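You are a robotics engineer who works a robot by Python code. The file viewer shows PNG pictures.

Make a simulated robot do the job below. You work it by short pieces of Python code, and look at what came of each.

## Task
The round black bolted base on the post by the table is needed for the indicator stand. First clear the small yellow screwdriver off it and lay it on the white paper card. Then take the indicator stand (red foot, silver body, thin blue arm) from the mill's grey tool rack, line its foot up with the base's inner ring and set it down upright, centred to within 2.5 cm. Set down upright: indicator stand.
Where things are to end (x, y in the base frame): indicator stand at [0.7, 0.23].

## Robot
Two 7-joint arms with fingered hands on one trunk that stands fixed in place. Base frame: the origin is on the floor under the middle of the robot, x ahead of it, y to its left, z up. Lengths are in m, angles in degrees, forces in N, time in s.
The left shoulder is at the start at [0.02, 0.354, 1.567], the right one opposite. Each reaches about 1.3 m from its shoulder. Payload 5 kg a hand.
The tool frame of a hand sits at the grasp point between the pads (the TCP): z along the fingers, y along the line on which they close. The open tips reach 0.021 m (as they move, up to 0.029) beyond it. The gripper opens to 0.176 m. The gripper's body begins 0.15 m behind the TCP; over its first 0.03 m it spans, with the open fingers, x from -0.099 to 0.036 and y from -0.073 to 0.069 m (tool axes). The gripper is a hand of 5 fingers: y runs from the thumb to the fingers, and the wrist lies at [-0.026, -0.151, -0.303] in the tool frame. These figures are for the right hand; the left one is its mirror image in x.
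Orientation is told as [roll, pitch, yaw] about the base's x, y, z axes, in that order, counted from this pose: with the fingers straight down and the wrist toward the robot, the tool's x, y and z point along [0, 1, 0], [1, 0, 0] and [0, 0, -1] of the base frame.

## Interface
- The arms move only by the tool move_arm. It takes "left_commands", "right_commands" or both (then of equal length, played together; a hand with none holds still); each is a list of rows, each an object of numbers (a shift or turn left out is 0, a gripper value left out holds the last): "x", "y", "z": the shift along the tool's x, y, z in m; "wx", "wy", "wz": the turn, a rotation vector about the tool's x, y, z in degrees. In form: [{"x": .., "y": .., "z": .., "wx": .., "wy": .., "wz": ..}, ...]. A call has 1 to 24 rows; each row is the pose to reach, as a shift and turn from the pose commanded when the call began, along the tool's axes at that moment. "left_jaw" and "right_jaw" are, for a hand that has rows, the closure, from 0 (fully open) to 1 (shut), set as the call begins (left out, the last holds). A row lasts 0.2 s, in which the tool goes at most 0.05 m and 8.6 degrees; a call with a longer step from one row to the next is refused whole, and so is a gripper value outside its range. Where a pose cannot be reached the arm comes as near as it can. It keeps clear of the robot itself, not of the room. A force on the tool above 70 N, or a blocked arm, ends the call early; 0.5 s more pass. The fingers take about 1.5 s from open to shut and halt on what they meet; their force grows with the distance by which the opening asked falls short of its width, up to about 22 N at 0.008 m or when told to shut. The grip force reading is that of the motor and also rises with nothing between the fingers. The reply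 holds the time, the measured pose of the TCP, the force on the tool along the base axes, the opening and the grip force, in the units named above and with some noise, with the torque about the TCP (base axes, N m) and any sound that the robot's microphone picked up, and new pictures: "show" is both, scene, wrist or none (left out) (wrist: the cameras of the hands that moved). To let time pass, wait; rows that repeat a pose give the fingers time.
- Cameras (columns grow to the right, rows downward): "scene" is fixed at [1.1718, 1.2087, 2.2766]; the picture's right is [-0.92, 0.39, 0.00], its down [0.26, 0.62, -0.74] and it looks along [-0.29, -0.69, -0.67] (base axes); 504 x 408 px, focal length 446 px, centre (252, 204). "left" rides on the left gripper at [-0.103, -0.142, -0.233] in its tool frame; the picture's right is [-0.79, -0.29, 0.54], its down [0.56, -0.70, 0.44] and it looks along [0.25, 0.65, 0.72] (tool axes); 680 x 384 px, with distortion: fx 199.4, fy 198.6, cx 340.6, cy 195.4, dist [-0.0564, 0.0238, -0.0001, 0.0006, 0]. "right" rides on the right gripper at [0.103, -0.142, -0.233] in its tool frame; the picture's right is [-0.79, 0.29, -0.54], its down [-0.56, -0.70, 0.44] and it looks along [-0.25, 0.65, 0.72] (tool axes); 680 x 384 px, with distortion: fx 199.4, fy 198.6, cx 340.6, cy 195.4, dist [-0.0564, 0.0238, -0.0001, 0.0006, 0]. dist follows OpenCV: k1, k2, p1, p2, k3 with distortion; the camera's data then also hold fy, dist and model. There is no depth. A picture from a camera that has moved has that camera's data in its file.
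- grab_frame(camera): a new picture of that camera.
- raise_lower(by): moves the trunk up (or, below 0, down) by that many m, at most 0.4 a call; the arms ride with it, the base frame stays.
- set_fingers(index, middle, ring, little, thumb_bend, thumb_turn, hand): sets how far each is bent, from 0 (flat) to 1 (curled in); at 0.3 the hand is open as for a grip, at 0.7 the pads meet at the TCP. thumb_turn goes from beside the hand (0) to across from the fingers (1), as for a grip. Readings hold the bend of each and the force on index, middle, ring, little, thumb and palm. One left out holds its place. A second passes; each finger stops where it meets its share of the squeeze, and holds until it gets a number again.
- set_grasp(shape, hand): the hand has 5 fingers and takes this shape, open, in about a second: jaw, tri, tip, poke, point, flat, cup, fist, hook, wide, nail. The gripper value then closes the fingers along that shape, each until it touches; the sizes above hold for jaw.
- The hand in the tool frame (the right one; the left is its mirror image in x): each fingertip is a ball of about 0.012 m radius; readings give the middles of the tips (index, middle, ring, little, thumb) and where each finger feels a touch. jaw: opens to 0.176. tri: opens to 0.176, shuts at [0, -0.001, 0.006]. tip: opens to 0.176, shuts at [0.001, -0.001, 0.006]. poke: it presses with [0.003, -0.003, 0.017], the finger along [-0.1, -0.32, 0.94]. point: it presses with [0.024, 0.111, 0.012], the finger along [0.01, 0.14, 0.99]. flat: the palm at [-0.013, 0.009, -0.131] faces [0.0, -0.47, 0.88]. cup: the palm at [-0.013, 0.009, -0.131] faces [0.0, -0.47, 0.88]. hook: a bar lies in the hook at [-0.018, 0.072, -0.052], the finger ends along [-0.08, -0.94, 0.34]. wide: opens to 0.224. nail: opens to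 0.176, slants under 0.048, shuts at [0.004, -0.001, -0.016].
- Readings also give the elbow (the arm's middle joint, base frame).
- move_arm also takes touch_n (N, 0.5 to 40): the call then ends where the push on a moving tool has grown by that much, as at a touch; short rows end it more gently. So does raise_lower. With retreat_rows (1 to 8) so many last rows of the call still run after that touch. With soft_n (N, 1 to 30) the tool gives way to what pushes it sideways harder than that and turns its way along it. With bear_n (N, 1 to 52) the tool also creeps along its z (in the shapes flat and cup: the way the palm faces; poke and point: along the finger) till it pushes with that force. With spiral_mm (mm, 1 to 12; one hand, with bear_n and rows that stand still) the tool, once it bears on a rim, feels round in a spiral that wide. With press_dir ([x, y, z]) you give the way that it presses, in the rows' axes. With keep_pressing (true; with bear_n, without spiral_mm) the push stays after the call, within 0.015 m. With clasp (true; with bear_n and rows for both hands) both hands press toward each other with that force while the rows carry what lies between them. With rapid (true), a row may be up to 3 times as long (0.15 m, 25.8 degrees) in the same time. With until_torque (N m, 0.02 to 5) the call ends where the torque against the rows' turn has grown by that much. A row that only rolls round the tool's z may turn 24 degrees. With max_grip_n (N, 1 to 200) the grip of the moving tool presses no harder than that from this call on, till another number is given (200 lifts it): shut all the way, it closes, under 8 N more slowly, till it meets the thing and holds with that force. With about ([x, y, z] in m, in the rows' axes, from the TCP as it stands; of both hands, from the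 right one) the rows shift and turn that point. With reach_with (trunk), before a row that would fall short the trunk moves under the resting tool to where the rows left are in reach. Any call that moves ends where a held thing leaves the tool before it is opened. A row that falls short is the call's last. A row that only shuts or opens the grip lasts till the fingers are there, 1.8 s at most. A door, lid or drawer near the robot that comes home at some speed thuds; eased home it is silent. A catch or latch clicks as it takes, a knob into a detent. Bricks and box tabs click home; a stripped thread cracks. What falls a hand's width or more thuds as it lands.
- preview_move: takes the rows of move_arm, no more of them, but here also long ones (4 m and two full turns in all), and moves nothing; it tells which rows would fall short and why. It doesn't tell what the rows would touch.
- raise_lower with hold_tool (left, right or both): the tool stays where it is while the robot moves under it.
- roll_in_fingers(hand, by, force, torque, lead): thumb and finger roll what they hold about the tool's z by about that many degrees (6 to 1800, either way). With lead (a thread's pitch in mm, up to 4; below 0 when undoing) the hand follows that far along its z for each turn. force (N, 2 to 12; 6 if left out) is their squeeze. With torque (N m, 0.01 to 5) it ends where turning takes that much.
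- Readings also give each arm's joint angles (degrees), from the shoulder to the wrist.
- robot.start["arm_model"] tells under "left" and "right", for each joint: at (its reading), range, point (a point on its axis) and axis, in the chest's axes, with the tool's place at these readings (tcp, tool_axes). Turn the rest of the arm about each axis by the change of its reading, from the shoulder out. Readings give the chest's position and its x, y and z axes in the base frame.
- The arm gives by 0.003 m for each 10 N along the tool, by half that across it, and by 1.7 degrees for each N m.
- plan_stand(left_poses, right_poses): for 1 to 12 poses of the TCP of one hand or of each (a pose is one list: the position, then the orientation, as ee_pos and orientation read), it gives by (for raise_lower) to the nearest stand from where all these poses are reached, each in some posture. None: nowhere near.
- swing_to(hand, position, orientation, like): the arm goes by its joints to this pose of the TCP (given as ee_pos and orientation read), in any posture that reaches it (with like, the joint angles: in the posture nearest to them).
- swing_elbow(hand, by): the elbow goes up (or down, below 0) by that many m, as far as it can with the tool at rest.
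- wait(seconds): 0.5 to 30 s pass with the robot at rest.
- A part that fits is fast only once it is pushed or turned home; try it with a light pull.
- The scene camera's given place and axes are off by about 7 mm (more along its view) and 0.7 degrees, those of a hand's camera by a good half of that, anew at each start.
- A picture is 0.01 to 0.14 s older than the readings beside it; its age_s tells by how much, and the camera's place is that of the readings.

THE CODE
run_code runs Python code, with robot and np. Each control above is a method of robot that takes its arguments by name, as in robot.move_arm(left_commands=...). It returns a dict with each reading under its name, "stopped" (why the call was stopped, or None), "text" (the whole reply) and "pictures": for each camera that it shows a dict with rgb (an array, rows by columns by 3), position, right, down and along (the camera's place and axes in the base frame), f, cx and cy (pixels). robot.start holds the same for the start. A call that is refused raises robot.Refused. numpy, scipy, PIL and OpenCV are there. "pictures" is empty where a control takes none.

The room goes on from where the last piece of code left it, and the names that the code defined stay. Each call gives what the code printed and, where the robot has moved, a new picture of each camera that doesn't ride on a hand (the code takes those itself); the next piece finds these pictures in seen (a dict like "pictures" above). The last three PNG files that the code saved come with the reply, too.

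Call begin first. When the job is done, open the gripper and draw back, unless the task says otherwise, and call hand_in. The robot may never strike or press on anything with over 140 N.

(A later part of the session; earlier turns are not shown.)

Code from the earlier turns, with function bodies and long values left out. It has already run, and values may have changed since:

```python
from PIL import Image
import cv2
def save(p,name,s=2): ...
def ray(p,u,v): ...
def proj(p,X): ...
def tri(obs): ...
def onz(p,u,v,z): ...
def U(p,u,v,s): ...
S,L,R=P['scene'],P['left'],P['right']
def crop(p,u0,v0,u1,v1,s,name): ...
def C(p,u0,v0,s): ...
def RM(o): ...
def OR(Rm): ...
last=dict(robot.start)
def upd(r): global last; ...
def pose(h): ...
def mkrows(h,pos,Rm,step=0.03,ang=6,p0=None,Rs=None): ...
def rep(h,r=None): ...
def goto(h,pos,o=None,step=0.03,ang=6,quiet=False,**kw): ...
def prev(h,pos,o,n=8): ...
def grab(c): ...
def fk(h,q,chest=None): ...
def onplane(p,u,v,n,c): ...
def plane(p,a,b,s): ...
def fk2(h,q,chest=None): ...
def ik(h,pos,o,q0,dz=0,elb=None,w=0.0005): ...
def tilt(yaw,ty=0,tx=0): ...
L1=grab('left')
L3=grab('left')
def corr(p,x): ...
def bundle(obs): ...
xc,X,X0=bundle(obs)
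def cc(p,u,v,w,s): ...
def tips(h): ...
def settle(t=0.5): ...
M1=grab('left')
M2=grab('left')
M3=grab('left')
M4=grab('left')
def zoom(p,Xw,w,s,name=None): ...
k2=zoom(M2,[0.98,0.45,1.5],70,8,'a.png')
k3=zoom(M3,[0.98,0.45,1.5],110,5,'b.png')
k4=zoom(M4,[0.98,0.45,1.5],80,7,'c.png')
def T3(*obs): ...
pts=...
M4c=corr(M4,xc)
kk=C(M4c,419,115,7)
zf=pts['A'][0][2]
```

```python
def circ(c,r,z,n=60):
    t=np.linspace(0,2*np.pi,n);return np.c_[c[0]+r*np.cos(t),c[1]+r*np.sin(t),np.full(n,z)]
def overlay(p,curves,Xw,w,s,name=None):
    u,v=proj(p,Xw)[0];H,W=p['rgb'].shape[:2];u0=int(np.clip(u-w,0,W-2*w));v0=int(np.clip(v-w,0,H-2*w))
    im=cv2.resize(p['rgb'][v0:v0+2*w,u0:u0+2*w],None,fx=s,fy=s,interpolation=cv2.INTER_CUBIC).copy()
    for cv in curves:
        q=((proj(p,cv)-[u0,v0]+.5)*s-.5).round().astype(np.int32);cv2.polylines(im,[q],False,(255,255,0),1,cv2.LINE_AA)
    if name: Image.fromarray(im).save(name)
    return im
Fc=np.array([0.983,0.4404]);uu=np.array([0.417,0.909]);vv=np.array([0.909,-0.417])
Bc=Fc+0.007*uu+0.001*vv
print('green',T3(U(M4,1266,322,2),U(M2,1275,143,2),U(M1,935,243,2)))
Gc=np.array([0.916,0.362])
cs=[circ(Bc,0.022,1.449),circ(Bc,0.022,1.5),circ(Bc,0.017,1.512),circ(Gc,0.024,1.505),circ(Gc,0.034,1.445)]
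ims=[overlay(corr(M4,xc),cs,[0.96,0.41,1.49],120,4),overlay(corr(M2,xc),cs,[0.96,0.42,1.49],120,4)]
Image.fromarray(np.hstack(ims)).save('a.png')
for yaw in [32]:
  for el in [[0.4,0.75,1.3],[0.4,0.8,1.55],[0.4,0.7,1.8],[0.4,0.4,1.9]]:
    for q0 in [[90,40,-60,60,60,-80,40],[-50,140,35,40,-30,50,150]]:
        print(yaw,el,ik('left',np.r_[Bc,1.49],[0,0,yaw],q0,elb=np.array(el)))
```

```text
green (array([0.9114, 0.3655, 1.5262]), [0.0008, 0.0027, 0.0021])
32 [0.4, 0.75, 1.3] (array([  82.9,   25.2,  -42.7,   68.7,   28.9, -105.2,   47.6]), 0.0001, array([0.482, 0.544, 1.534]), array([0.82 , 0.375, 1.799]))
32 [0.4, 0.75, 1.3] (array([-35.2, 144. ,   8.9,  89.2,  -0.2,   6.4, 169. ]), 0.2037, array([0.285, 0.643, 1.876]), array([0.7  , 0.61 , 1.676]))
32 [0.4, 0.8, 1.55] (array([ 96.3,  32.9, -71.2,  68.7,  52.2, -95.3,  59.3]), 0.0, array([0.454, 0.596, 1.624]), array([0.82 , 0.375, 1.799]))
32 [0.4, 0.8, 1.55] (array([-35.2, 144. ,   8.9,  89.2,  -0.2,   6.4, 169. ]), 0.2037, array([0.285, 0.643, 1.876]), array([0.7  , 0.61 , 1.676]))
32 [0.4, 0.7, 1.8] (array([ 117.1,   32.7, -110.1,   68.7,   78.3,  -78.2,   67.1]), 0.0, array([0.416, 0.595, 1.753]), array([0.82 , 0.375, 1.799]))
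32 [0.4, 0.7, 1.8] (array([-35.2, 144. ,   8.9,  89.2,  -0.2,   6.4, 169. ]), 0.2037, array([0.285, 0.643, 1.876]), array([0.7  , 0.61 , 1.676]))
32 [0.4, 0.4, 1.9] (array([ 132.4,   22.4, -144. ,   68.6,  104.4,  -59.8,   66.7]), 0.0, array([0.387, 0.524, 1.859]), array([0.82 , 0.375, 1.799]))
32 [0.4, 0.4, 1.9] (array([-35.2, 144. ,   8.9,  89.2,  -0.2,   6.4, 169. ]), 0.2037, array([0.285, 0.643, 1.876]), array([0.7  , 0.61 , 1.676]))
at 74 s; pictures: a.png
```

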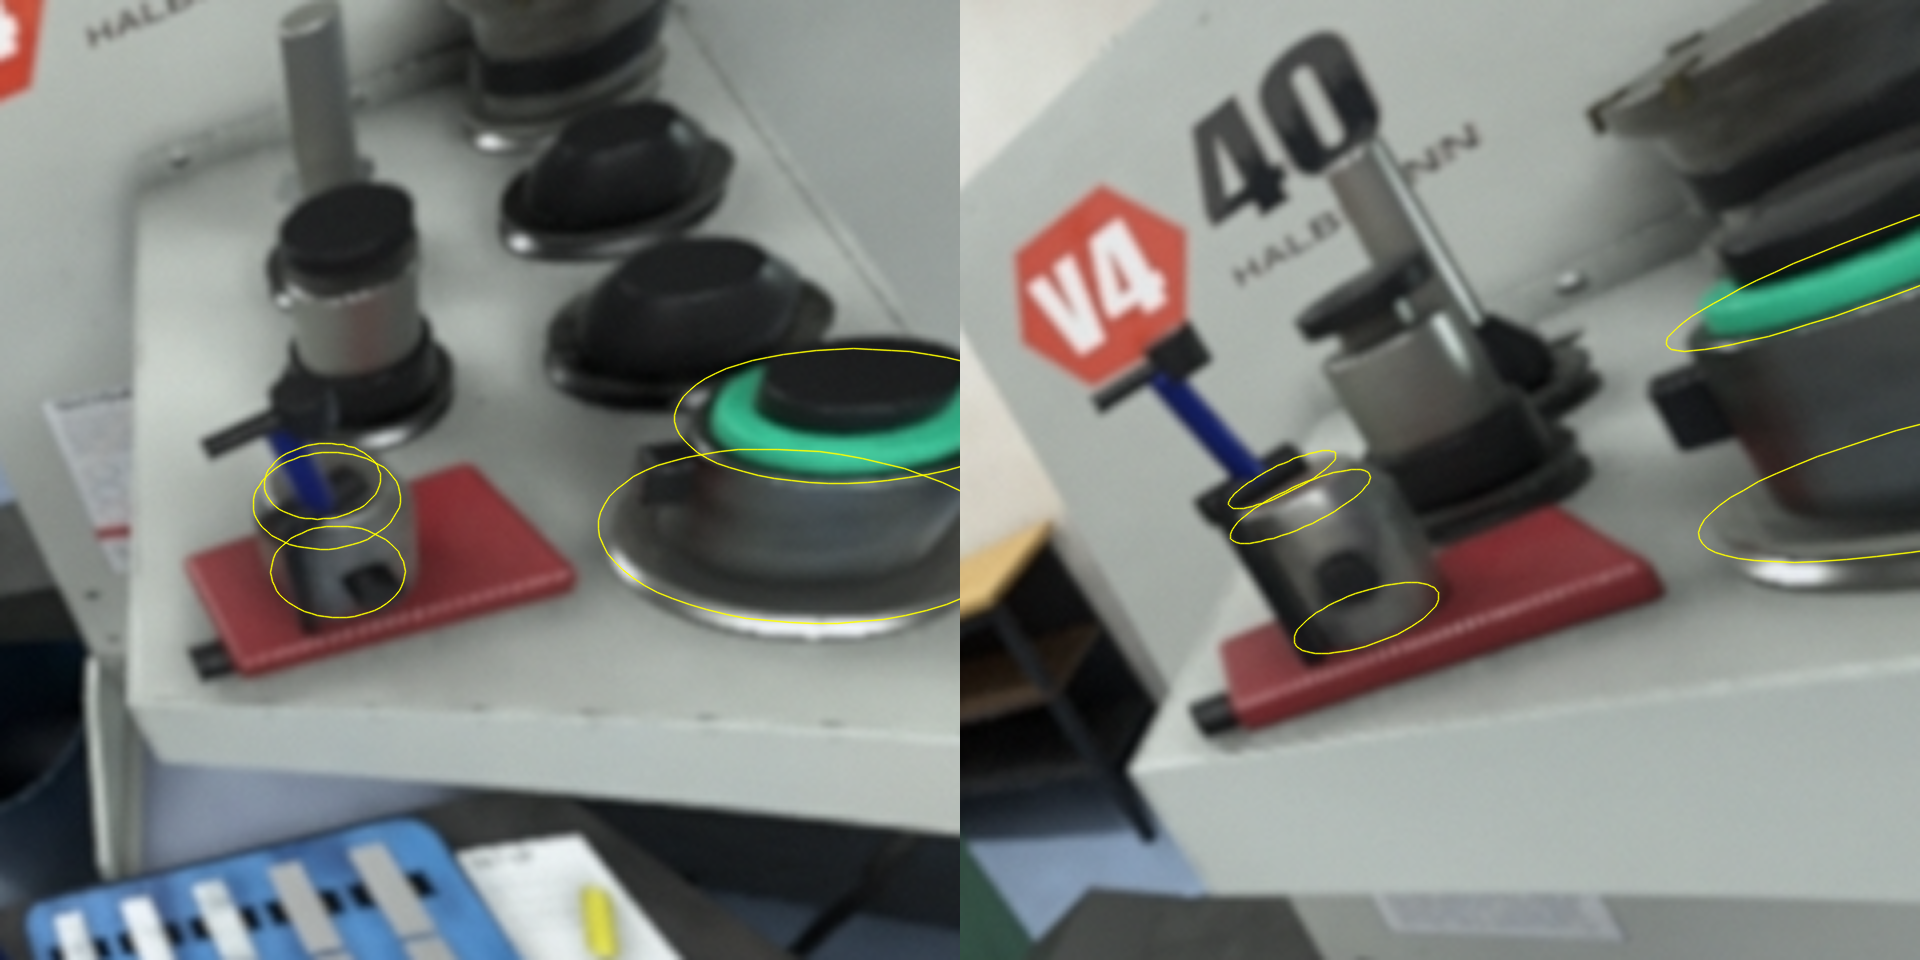

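```python
Bc=Fc+0.005*uu+0.001*vv
goto('left',[0.85,0.70,1.62],[0,-15,0],step=0.03);settle()
goto('left',[0.64,0.70,1.62],[0,-5,10],step=0.03);settle()
path=[[0.66,0.66,1.65],[*Bc,1.65],[*Bc,1.49],[*Bc,1.55],[0.85,0.60,1.55],[0.74,0.64,1.5],[0.74,0.64,1.25],[0.74,0.6,1.0],[0.70,0.23,0.9],[0.70,0.23,0.81]]
q=[100,40,-70,90,52,-95,59]
for p_ in path:
    q,e,el,wr=ik('left',np.array(p_),[0,0,32],q,w=0.002);print(np.round(p_,2),q,e,el,wr)
```

```text
stop: None | pos [0.8465, 0.7027, 1.621] [0.4, -15.1, 0.2] F [-0.1, 0.5, 0.3] T [-0.03, 0.06, -0.01] w 0.1708 g 0.2 
  q [-12.2, 139.9, -0.7, 85.8, -34.8, 27.7, 173.7] elb [0.1384, 0.6747, 1.932] ff [0.1, 0.0, 0.0, 0.1, 0.1, 0.1]
stop: None | pos [0.7432, 0.702, 1.6184] [-0.8, -10.0, 4.6] F [0.2, -0.3, -0.8] T [0.0, 0.19, -0.04] w 0.1708 g 0.1 
  q [-0.9, 146.6, -13.5, 96.6, -26.6, 28.6, 172.6] elb [0.0618, 0.6356, 1.978] ff [0.1, 0.1, 0.0, 0.1, 0.0, 0.0]
[0.66 0.66 1.65] [ 112.4   68.4  -68.2  102.6   71.7 -112.    54.5] 0.0 [0.215 0.805 1.661] [0.494 0.589 1.959]
[0.99 0.44 1.65] [110.8  26.4 -77.4  53.5  59.9 -97.2  51.4] 0.0 [0.451 0.543 1.738] [0.819 0.373 1.959]
[0.99 0.44 1.49] [100.4  34.  -79.1  69.2  57.7 -92.2  61.8] 0.0 [0.446 0.602 1.651] [0.82  0.373 1.799]
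[0.99 0.44 1.55] [104.2  31.7 -78.3  64.6  58.9 -94.5  58.4] 0.0 [0.449 0.585 1.682] [0.82  0.373 1.859]
[0.85 0.6  1.55] [104.2  54.6 -75.8  87.3  63.  -97.9  57. ] 0.0 [0.327 0.739 1.653] [0.684 0.529 1.859]
[0.74 0.64 1.5 ] [101.9  69.1 -75.3 105.3  66.  -97.8  61.2] 0.0 [0.226 0.807 1.619] [0.574 0.569 1.809]
[0.74 0.64 1.25] [ 85.3  74.6 -85.3 112.8  53.  -78.5  73.7] 0.0 [0.189 0.824 1.555] [0.574 0.569 1.559]
[0.74 0.6  1.  ] [ 67.7  66.5 -93.2 106.4  33.6 -65.2  91. ] 0.0 [0.235 0.796 1.476] [0.574 0.529 1.309]
[0.7  0.23 0.9 ] [ 59.4  31.5 -95.3 103.2  23.6 -90.2 113.1] 0.0 [0.402 0.583 1.337] [0.534 0.159 1.209]
[0.7  0.23 0.81] [ 54.8  28.6 -97.9  94.3  19.1 -83.4 115. ] 0.0 [0.39  0.56  1.299] [0.534 0.159 1.119]
at 79 s; pictures: scene
```

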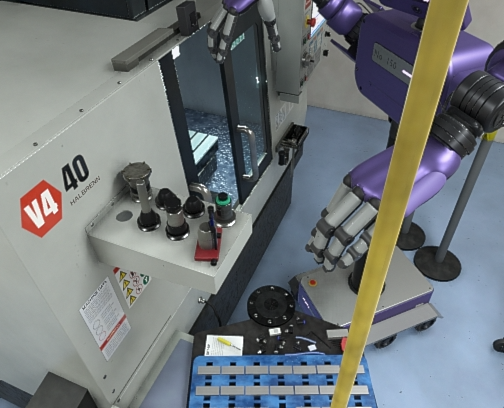

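```python
def sim(qa,qb,n=9):
    for s in np.linspace(0,1,n):
        q=np.array(qa)*(1-s)+np.array(qb)*s; t,Rt,pts=fk2('left',q); print('  ',t.round(2),OR(Rt).round(),'elb',pts[3].round(2),'wr',pts[5].round(2))
qa=last['left_joint angles']
pA=np.array([0.66,0.70,1.60]);oA=[0,-15,10]
qb,e,el,wr=ik('left',pA,oA,[0,100,20,110,60,-65,50]);print(qb,e,el);sim(qa,qb)
pB=np.array([0.72,0.66,1.65]);oB=[0,0,32]
qc,e,el,wr=ik('left',pB,oB,[115,60,-80,95,75,-100,58]);print(qc,e,el);sim(qb,qc)
print('direct');sim(qa,qc)
```

```text
[  8.4  93.1  26.3 114.4  77.4 -76.7  35. ] 0.0 [0.047 0.851 1.614]
   [0.74 0.7  1.63] [ -1. -10.   4.] elb [0.06 0.63 1.98] wr [0.51 0.72 1.9 ]
   [0.81 0.64 1.68] [ -5. -27.  -3.] elb [0.06 0.68 1.95] wr [0.51 0.71 1.88]
   [0.84 0.62 1.76] [ -7. -42.  -2.] elb [0.05 0.72 1.91] wr [0.51 0.7  1.86]
   [0.86 0.65 1.81] [-11. -52.   7.] elb [0.04 0.75 1.87] wr [0.5  0.69 1.85]
   [0.85 0.69 1.83] [-15. -55.  20.] elb [0.04 0.78 1.82] wr [0.49 0.68 1.85]
   [0.83 0.74 1.8 ] [-16. -51.  28.] elb [0.04 0.81 1.77] wr [0.48 0.68 1.85]
   [0.79 0.76 1.74] [-11. -41.  28.] elb [0.04 0.83 1.72] wr [0.46 0.68 1.85]
   [0.73 0.74 1.67] [ -5. -28.  22.] elb [0.04 0.84 1.67] wr [0.43 0.68 1.85]
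   [0.66 0.7  1.6 ] [ -0. -15.  10.] elb [0.05 0.85 1.61] wr [0.41 0.68 1.85]
[ 119.    64.6  -80.1   95.1   71.9 -105.4   53.4] 0.0 [0.234 0.788 1.691]
   [0.66 0.7  1.6 ] [ -0. -15.  10.] elb [0.05 0.85 1.61] wr [0.41 0.68 1.85]
   [0.66 0.73 1.58] [ -5. -12.  16.] elb [0.05 0.85 1.58] wr [0.41 0.71 1.84]
   [0.66 0.73 1.55] [-9. -8. 20.] elb [0.07 0.85 1.56] wr [0.43 0.73 1.83]
   [0.67 0.72 1.54] [-11.  -5.  22.] elb [0.1  0.85 1.55] wr [0.45 0.73 1.82]
   [0.69 0.71 1.54] [-12.  -1.  22.] elb [0.14 0.84 1.55] wr [0.48 0.72 1.83]
   [0.71 0.68 1.54] [-11.   1.  23.] elb [0.17 0.83 1.56] wr [0.51 0.69 1.84]
   [0.72 0.66 1.57] [-9.  2. 25.] elb [0.2  0.82 1.59] wr [0.54 0.66 1.87]
   [0.73 0.66 1.6 ] [-5.  2. 27.] elb [0.23 0.8  1.64] wr [0.55 0.62 1.91]
   [0.72 0.66 1.65] [ 0.  0. 32.] elb [0.23 0.79 1.69] wr [0.55 0.59 1.96]
direct
   [0.74 0.7  1.63] [ -1. -10.   4.] elb [0.06 0.63 1.98] wr [0.51 0.72 1.9 ]
   [0.75 0.81 1.76] [-12. -36.  15.] elb [-0.03  0.71  1.92] wr [0.42 0.82 1.9 ]
   [0.71 0.95 1.83] [-32. -51.  41.] elb [-0.09  0.77  1.83] wr [0.36 0.89 1.85]
   [0.67 1.07 1.82] [-53. -49.  72.] elb [-0.1   0.81  1.73] wr [0.35 0.93 1.79]
   [0.68 1.13 1.74] [-56. -38.  84.] elb [-0.06  0.84  1.64] wr [0.38 0.92 1.75]
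   [0.73 1.08 1.65] [-47. -26.  81.] elb [0.01 0.85 1.59] wr [0.45 0.88 1.74]
   [0.78 0.96 1.59] [-33. -16.  68.] elb [0.1  0.85 1.58] wr [0.51 0.81 1.78]
   [0.78 0.8  1.6 ] [-18.  -8.  51.] elb [0.18 0.83 1.62] wr [0.55 0.71 1.86]
   [0.72 0.66 1.65] [ 0.  0. 32.] elb [0.23 0.79 1.69] wr [0.55 0.59 1.96]
at 79 s; pictures: none, as the robot has not moved
```

```python
r=upd(robot.swing_to(hand='left',position=list(map(float,pA)),orientation=oA,like=list(map(float,qb))));rep('left')
if not r['stopped'] and np.abs(np.array(last['left_joint angles'])-qb).max()<40:
    r=upd(robot.swing_to(hand='left',position=list(map(float,pB)),orientation=oB,like=list(map(float,qc))));rep('left')
    settle()
    prev('left',[*Bc,1.65],[0,0,32]);prev('left',[*Bc,1.49],[0,0,32])
```

```text
stop: None | pos [0.6609, 0.6994, 1.5998] [0.0, -15.1, 10.2] F [-0.2, -0.2, 0.3] T [-0.01, 0.02, 0.02] w 0.1708 g 0.0 
  q [8.4, 94.3, 26.0, 113.6, 78.0, -75.8, 35.3] elb [0.0439, 0.8513, 1.6233] ff [0.0, 0.1, 0.0, 0.1, 0.0, 0.0]
stop: None | pos [0.7202, 0.6602, 1.6491] [-0.1, 0.2, 32.2] F [0.3, -0.5, 0.5] T [0.01, 0.05, 0.01] w 0.1707 g 0.1 
  q [115.2, 65.0, -74.9, 94.6, 70.3, -106.6, 52.1] elb [0.2357, 0.792, 1.6822] ff [0.0, 0.0, 0.0, 0.0, 0.0, 0.1]
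every row is in reach
left fingertips at the last pose, as now bent (base frame): [[1.076, 0.488, 1.644], [1.061, 0.513, 1.643], [1.046, 0.538, 1.65], [1.03, 0.56, 1.683], [0.9, 0.391, 1.645]]
every row is in reach
left fingertips at the last pose, as now bent (base frame): [[1.076, 0.489, 1.484], [1.061, 0.513, 1.483], [1.046, 0.539, 1.49], [1.031, 0.56, 1.523], [0.9, 0.391, 1.485]]
at 95 s; pictures: scene
```

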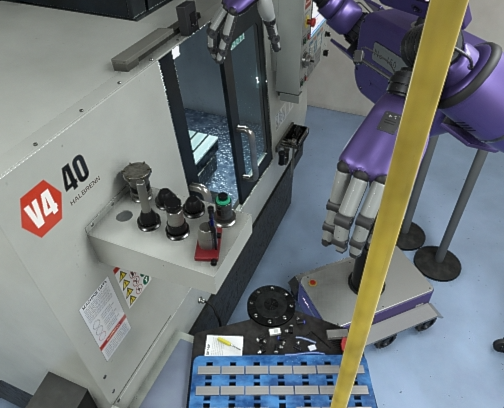

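```python
Rg=RM([0,0,32]);G=Bc-0.004*Rg[:2,0]
goto('left',[*G,1.65],[0,0,32],step=0.025,left_jaw=0.55,max_grip_n=200);settle(0.8);rep('left');print(last['left_fingertips']);print(tips('left').round(3))
M5=grab('left');save(M5,'left.png',2)
cs=[circ(Bc,0.024,1.449),circ(Bc,0.024,1.5),circ([0.9114,0.3655],0.024,1.505),np.array([[0.98,0.4995,1.449],[1.03,0.4775,1.449],[0.986,0.381,1.449],[0.936,0.4037,1.449],[0.98,0.4995,1.449]])]
overlay(corr(M5,xc),cs,[*Bc,1.5],60,8,'a.png');
```

```text
stop: None | pos [0.9883, 0.4413, 1.6497] [0.1, -0.2, 31.8] F [-0.2, 0.2, -0.7] T [0.04, -0.06, 0.01] w 0.0794 g 0.1 
  q [112.1, 26.9, -79.4, 53.0, 61.8, -96.0, 51.0] elb [0.4475, 0.5475, 1.7492] ff [0.0, 0.0, 0.0, 0.0, 0.1, 0.0]
stop: None | pos [0.9883, 0.441, 1.6498] [0.1, -0.2, 31.7] F [0.0, 0.4, 0.3] T [0.0, -0.04, 0.0] w 0.0794 g 0.1 
  q [112.1, 27.0, -79.4, 53.2, 61.7, -95.9, 51.1] elb [0.4455, 0.5454, 1.7435] ff [0.1, 0.1, 0.0, 0.0, 0.1, 0.0]
[[-0.0109, 0.0521, 0.0067], [0.0186, 0.0519, 0.0071], [0.0478, 0.0523, 0.0001], [0.0738, 0.0571, -0.0213], [-0.0005, -0.0541, 0.0048]]
[[1.038 0.459 1.643]
 [1.023 0.484 1.643]
 [1.008 0.509 1.65 ]
 [0.998 0.534 1.671]
 [0.943 0.412 1.645]]
at 100 s; pictures: scene, left.png, a.png
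```

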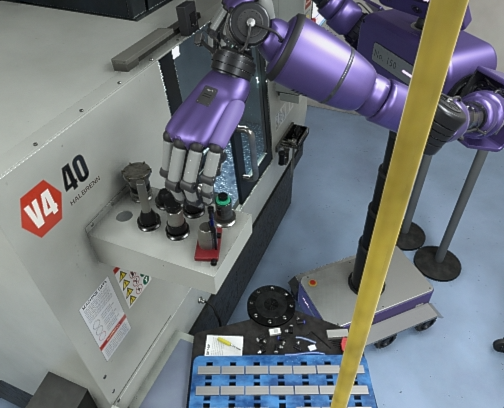

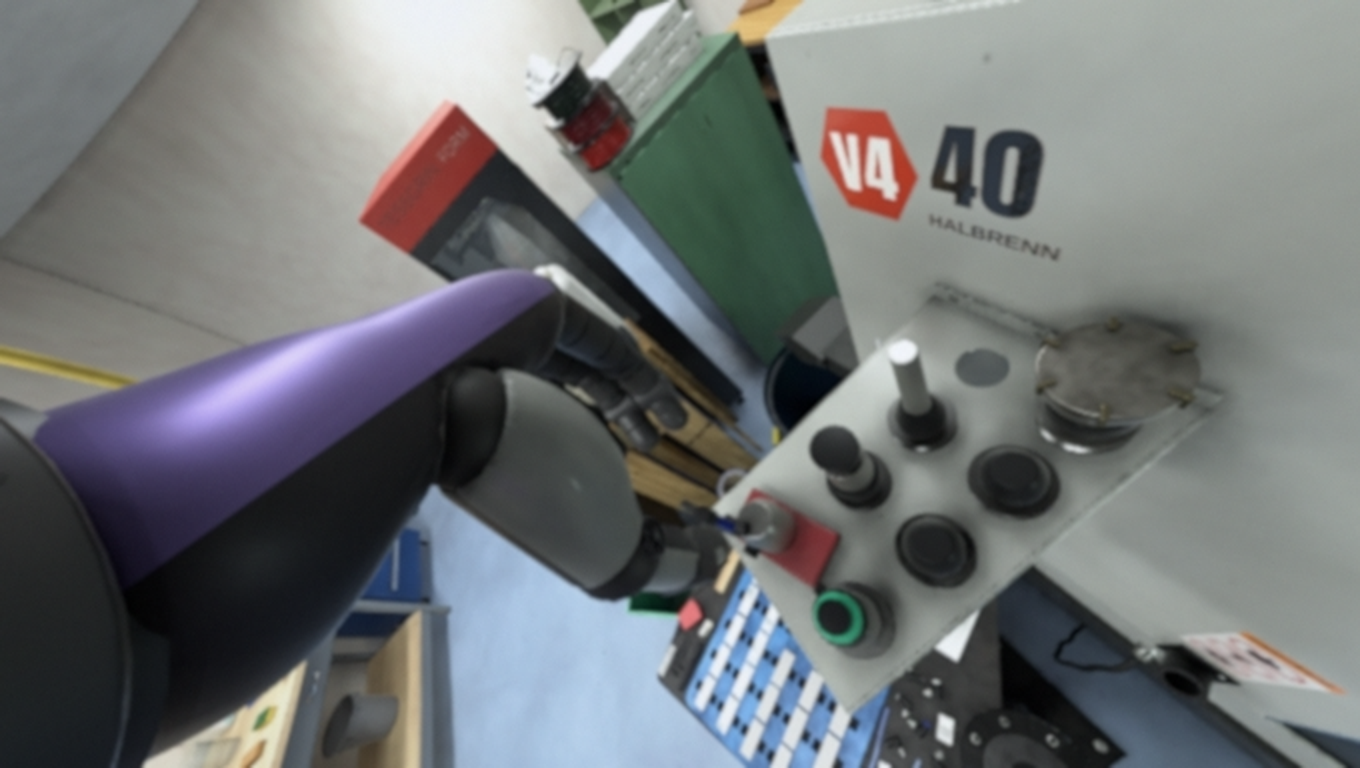

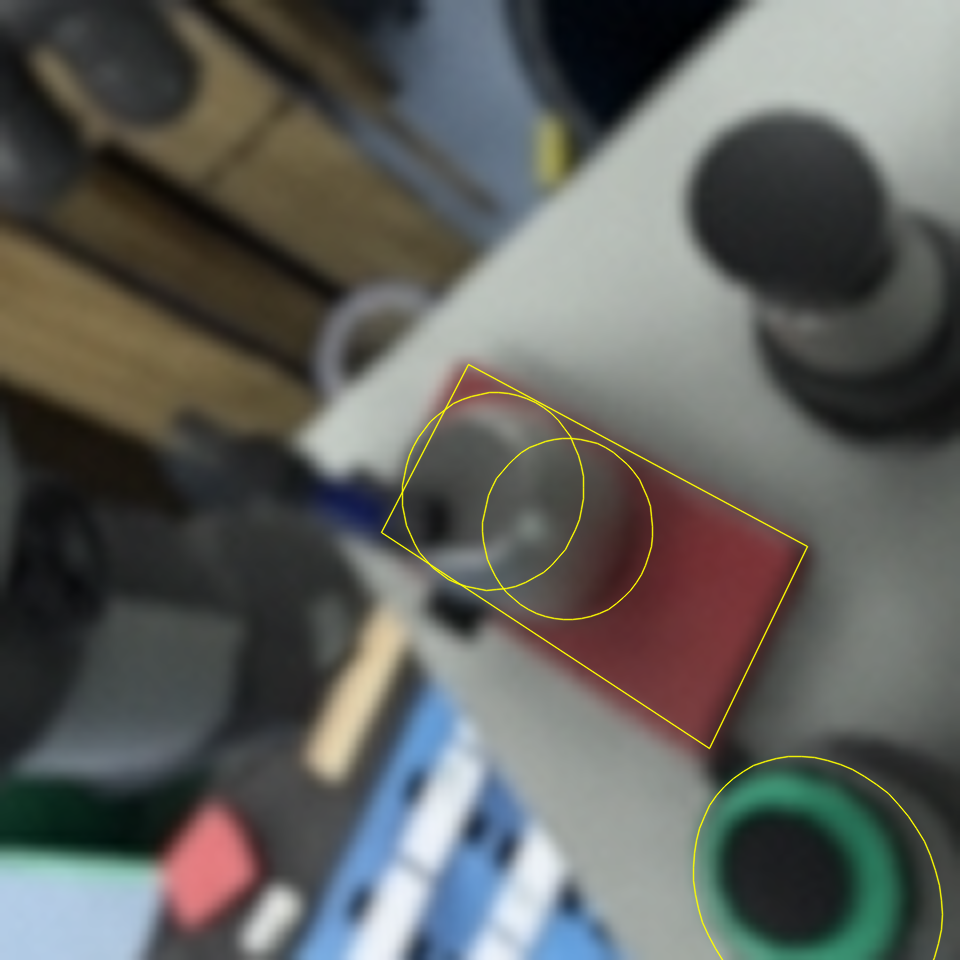

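```python
print('lug',T3(U(M4,1165,368,2),U(M2,1188,250,2)))
Bc=Fc+0.0055*uu-0.0005*vv
Rg=RM([0,0,30]);G=Bc-0.004*Rg[:2,0]+0.002*Rg[:2,1]
goto('left',[*G,1.63],[0,0,30],step=0.01,left_jaw=0.6);settle(0.8)
goto('left',[*G,1.545],[0,0,30],step=0.008,touch_n=3);settle();rep('left');print(G,tips('left').round(3))
M6=grab('left');zoom(M6,[*Bc,1.51],75,7,'a.png')
S6=grab('scene');crop(S6,160,160,270,280,9,'b.png')
R6=grab('right');crop(R6,110,0,260,130,7,'c.png')
```

```text
lug (array([0.9337, 0.3815, 1.486 ]), [0.0017, 0.0017])
stop: None | pos [0.9881, 0.4446, 1.6297] [0.1, 0.2, 30.0] F [0.5, -0.2, 0.6] T [-0.01, 0.1, -0.07] w 0.0689 g 0.0 
  q [111.5, 28.6, -80.9, 55.1, 63.6, -94.2, 50.6] elb [0.4421, 0.5583, 1.7392] ff [0.0, 0.0, 0.1, 0.0, 0.1, 0.0]
stop: None | pos [0.9888, 0.4416, 1.5452] [-0.1, -0.1, 30.1] F [-0.6, -0.5, 0.0] T [0.01, -0.02, 0.01] w 0.0689 g 0.0 
  q [105.9, 33.0, -81.3, 64.6, 61.9, -91.5, 56.9] elb [0.4411, 0.5943, 1.6889] ff [0.1, 0.0, 0.0, 0.0, 0.0, 0.1]
stop: None | pos [0.989, 0.4418, 1.545] [-0.1, -0.1, 30.1] F [-0.7, -0.2, 0.5] T [-0.01, 0.02, -0.03] w 0.0689 g 0.0 
  q [105.9, 33.1, -81.3, 64.7, 61.9, -91.5, 57.0] elb [0.4411, 0.5943, 1.6889] ff [0.0, 0.0, 0.2, 0.0, 0.0, 0.1]
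[0.98857105 0.4431439 ] [[1.035 0.456 1.539]
 [1.02  0.482 1.539]
 [1.008 0.509 1.545]
 [0.997 0.532 1.566]
 [0.946 0.418 1.54 ]]
a.png 275 171 7
at 107 s; pictures: scene, a.png, b.png, c.png
```

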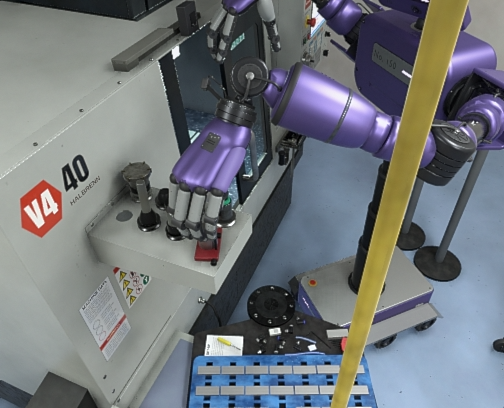

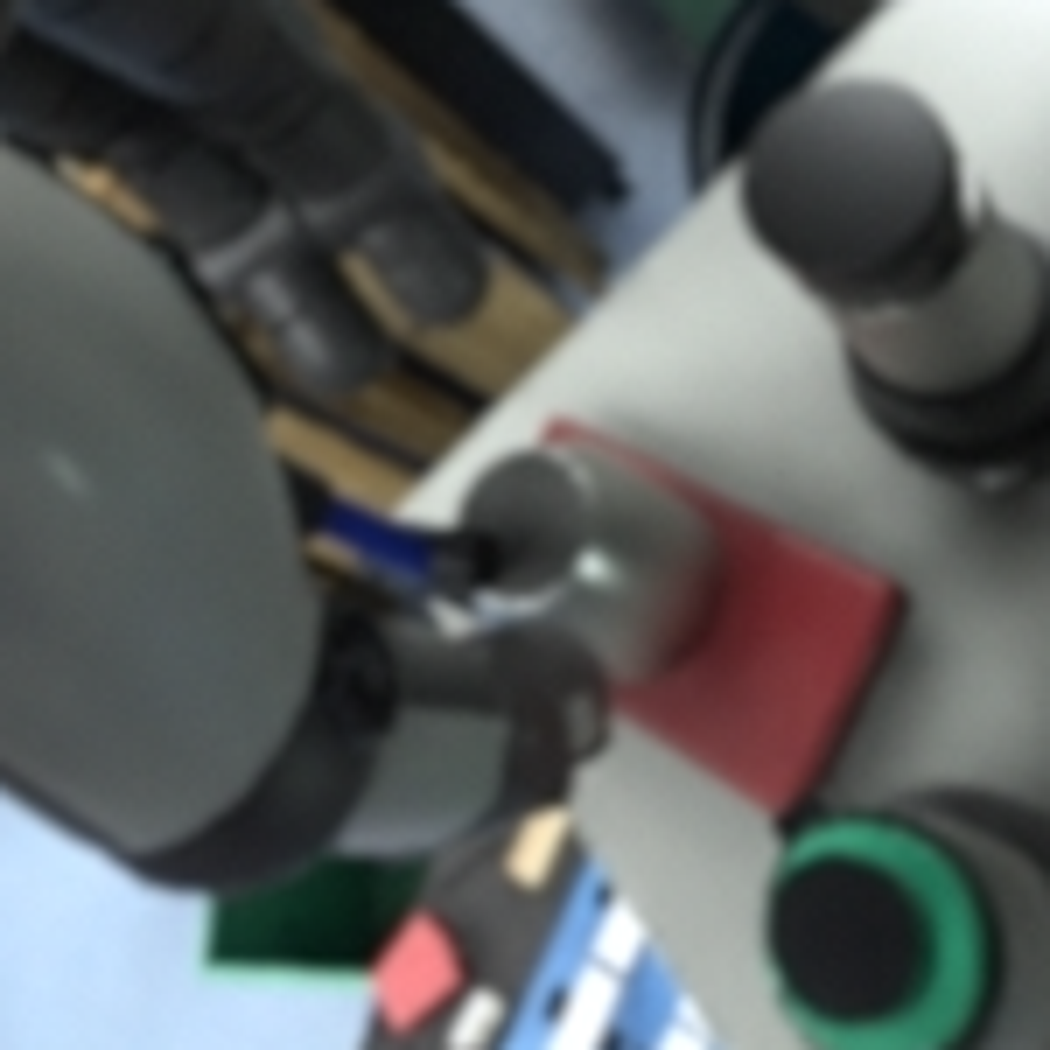

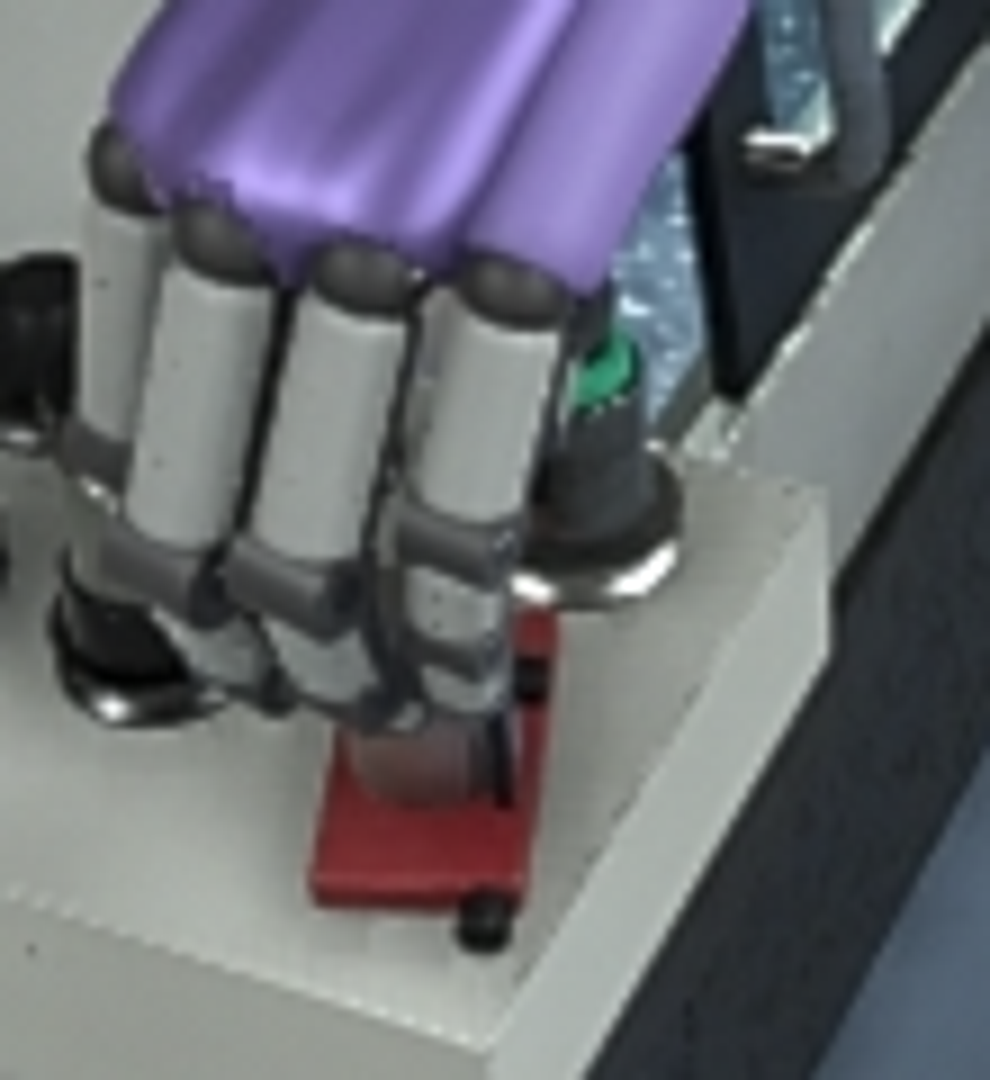

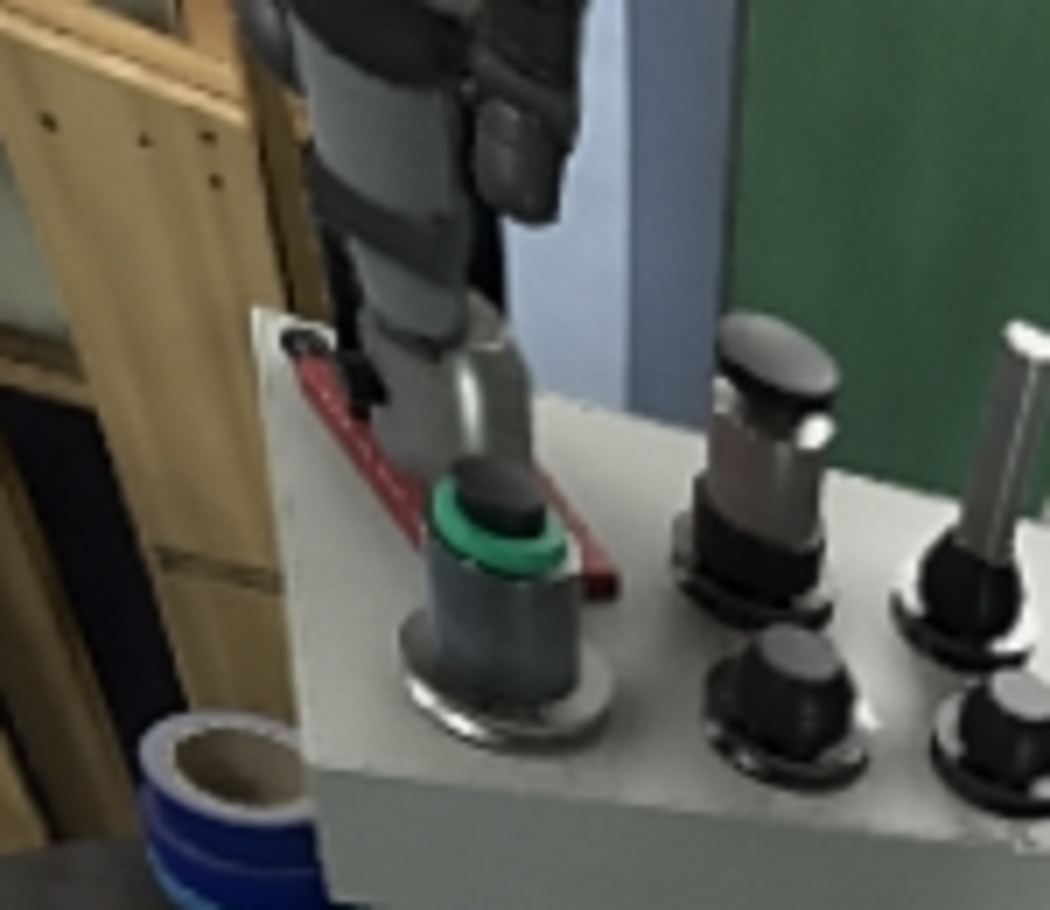

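```python
k6=C(corr(M6,xc),275,171,7)
print(onz(*k6(525,525),1.511),Bc,onz(*k6(903,590),1.449),onz(*k6(785,820),1.449))
goto('left',[G[0]-0.0005,G[1]+0.0005,1.515],[0,0,30],step=0.004,touch_n=2.5);settle()
if abs(pose('left')[0][2]-1.515)<0.003:
    goto('left',[G[0]-0.0005,G[1]+0.0005,1.49],[0,0,30],step=0.003,touch_n=2.5);settle()
rep('left');print(tips('left').round(3))
M7=grab('left');zoom(M7,[*Bc,1.51],75,7,'a.png')
S6=grab('scene');crop(S6,160,160,270,280,9,'b.png')
R6=grab('right');crop(R6,110,0,260,130,7,'c.png')
```

```text
[0.98524786 0.44627152 1.511     ] [0.984839 0.445608] [0.98595658 0.38105626 1.449     ] [0.93385744 0.40704758 1.449     ]
stop: None | pos [0.9887, 0.443, 1.5172] [-0.1, -0.1, 30.1] F [-0.1, -0.3, 0.2] T [-0.01, -0.03, 0.03] w 0.0689 g 0.0 
  q [103.8, 34.3, -81.1, 67.2, 60.9, -90.6, 58.6] elb [0.4386, 0.606, 1.6752] ff [0.1, 0.0, 0.0, 0.0, 0.0, 0.0]
stop: None | pos [0.9864, 0.444, 1.4885] [0.0, -0.2, 30.1] F [-0.7, -0.9, -0.1] T [0.02, -0.03, 0.02] w 0.0689 g 0.0 
  q [102.3, 35.5, -82.1, 69.4, 60.6, -89.3, 60.3] elb [0.439, 0.6159, 1.6629] ff [0.0, 0.0, 0.0, 0.0, 0.1, 0.0]
stop: None | pos [0.9868, 0.4436, 1.4893] [0.0, -0.1, 30.1] F [0.1, 0.2, -0.2] T [-0.03, 0.02, 0.0] w 0.0689 g 0.0 
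  q [102.4, 35.4, -82.1, 69.2, 60.7, -89.3, 60.2] elb [0.4372, 0.6146, 1.6639] ff [0.1, 0.0, 0.0, 0.1, 0.0, 0.1]
[[1.033 0.458 1.483]
 [1.018 0.483 1.483]
 [1.005 0.51  1.489]
 [0.995 0.534 1.51 ]
 [0.944 0.419 1.485]]
a.png 255 158 7
at 113 s; pictures: scene, a.png, b.png, c.png
```

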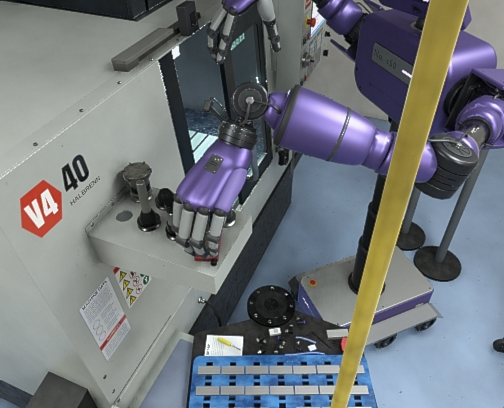

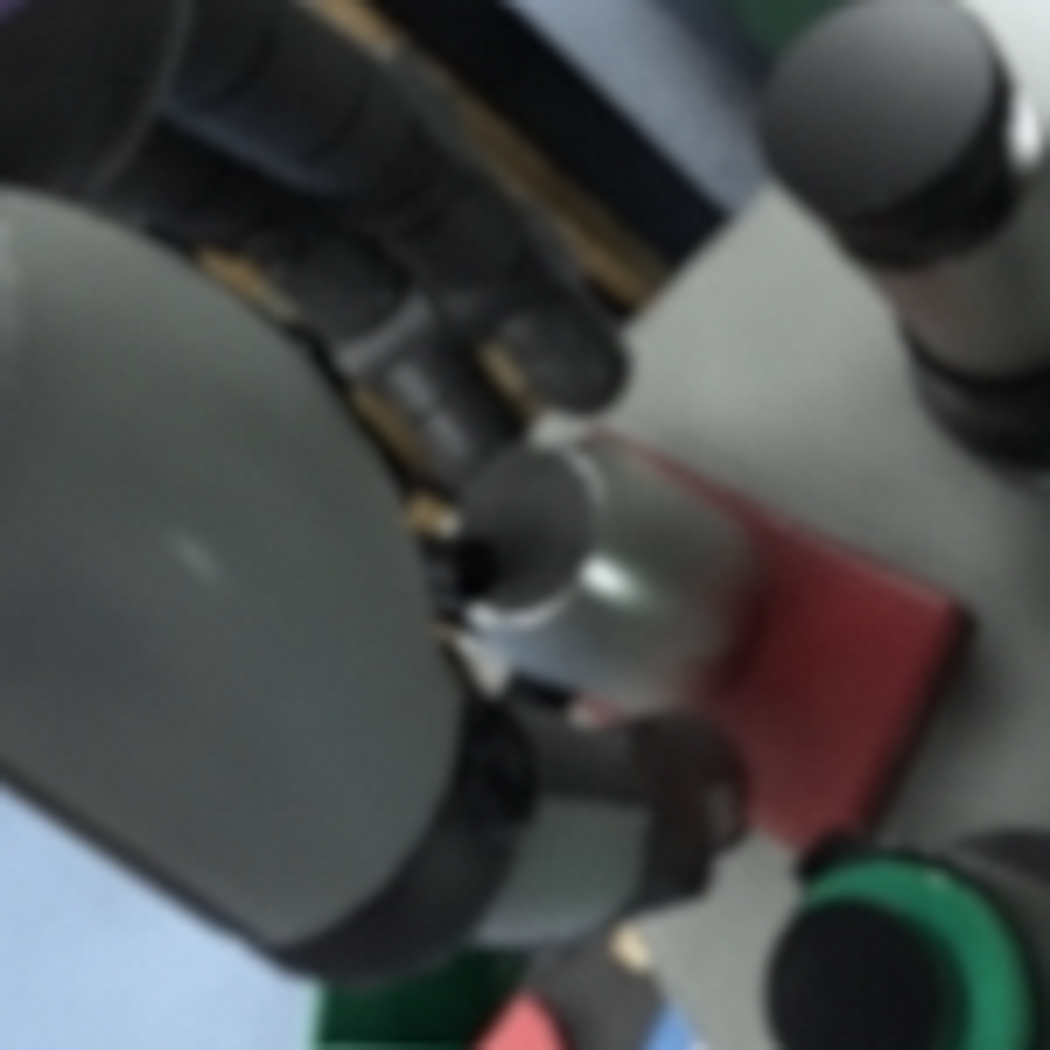

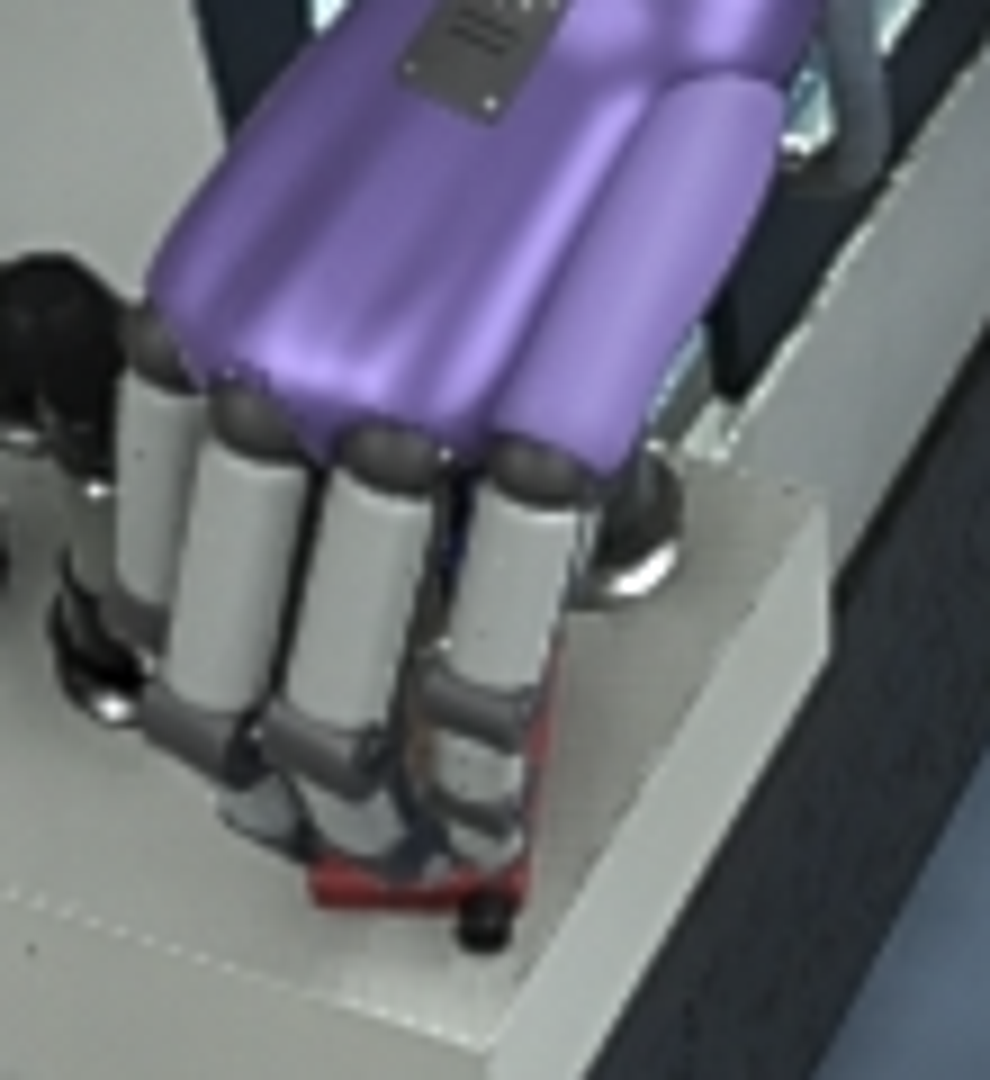

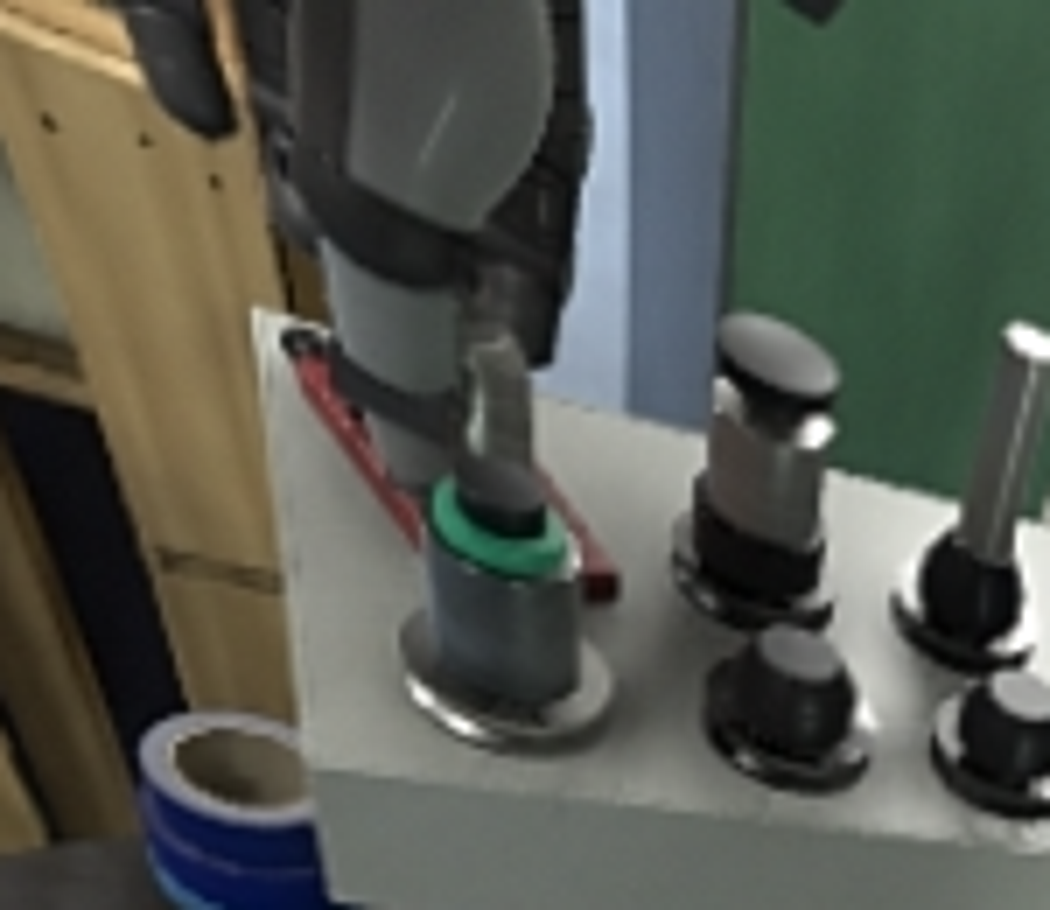

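```python
r=upd(robot.move_arm(left_commands=[{}]*5,left_jaw=0.86));rep('left');settle();rep('left');print(last['left_fingertips']);print([ (k,v) for k,v in last.items() if 'touch' in k or 'mean' in k])
M8=grab('left');zoom(M8,[*Bc,1.51],75,7,'a.png')
S6=grab('scene');crop(S6,160,160,270,280,9,'b.png')
```

```text
stop: None | pos [0.987, 0.4433, 1.4889] [-0.1, -0.3, 30.0] F [-1.8, -1.3, 0.5] T [0.02, -0.07, 0.02] w 0.0402 g 21.9 
  q [102.3, 35.5, -82.2, 69.6, 60.5, -89.2, 60.4] elb [0.4392, 0.6164, 1.6607] ff [12.9, 3.3, 0.1, 0.0, 17.7, 0.0]
stop: None | pos [0.987, 0.4433, 1.4889] [-0.1, -0.2, 30.0] F [-0.1, -1.2, -0.1] T [0.05, -0.08, -0.03] w 0.0402 g 22.0 
  q [102.3, 35.5, -82.1, 69.5, 60.5, -89.2, 60.4] elb [0.4374, 0.6159, 1.6596] ff [12.7, 3.3, 0.0, 0.0, 17.5, 0.1]
[[-0.011, 0.0309, 0.0074], [0.0196, 0.0307, 0.0063], [0.0488, 0.0273, 0.0008], [0.0748, 0.0317, -0.0214], [0.0001, -0.0335, 0.0043]]
[('left_mean force', [-0.56, -1.87, 0.37]), ('left_touch', [[-0.0052, 0.0238, 0.0066], [0.0142, 0.0205, 0.0057], None, None, [0.0023, -0.0228, 0.0054]]), ('right_mean force', [-0.34, -0.05, -0.13])]
a.png 255 158 7
at 115 s; pictures: scene, a.png, b.png
```

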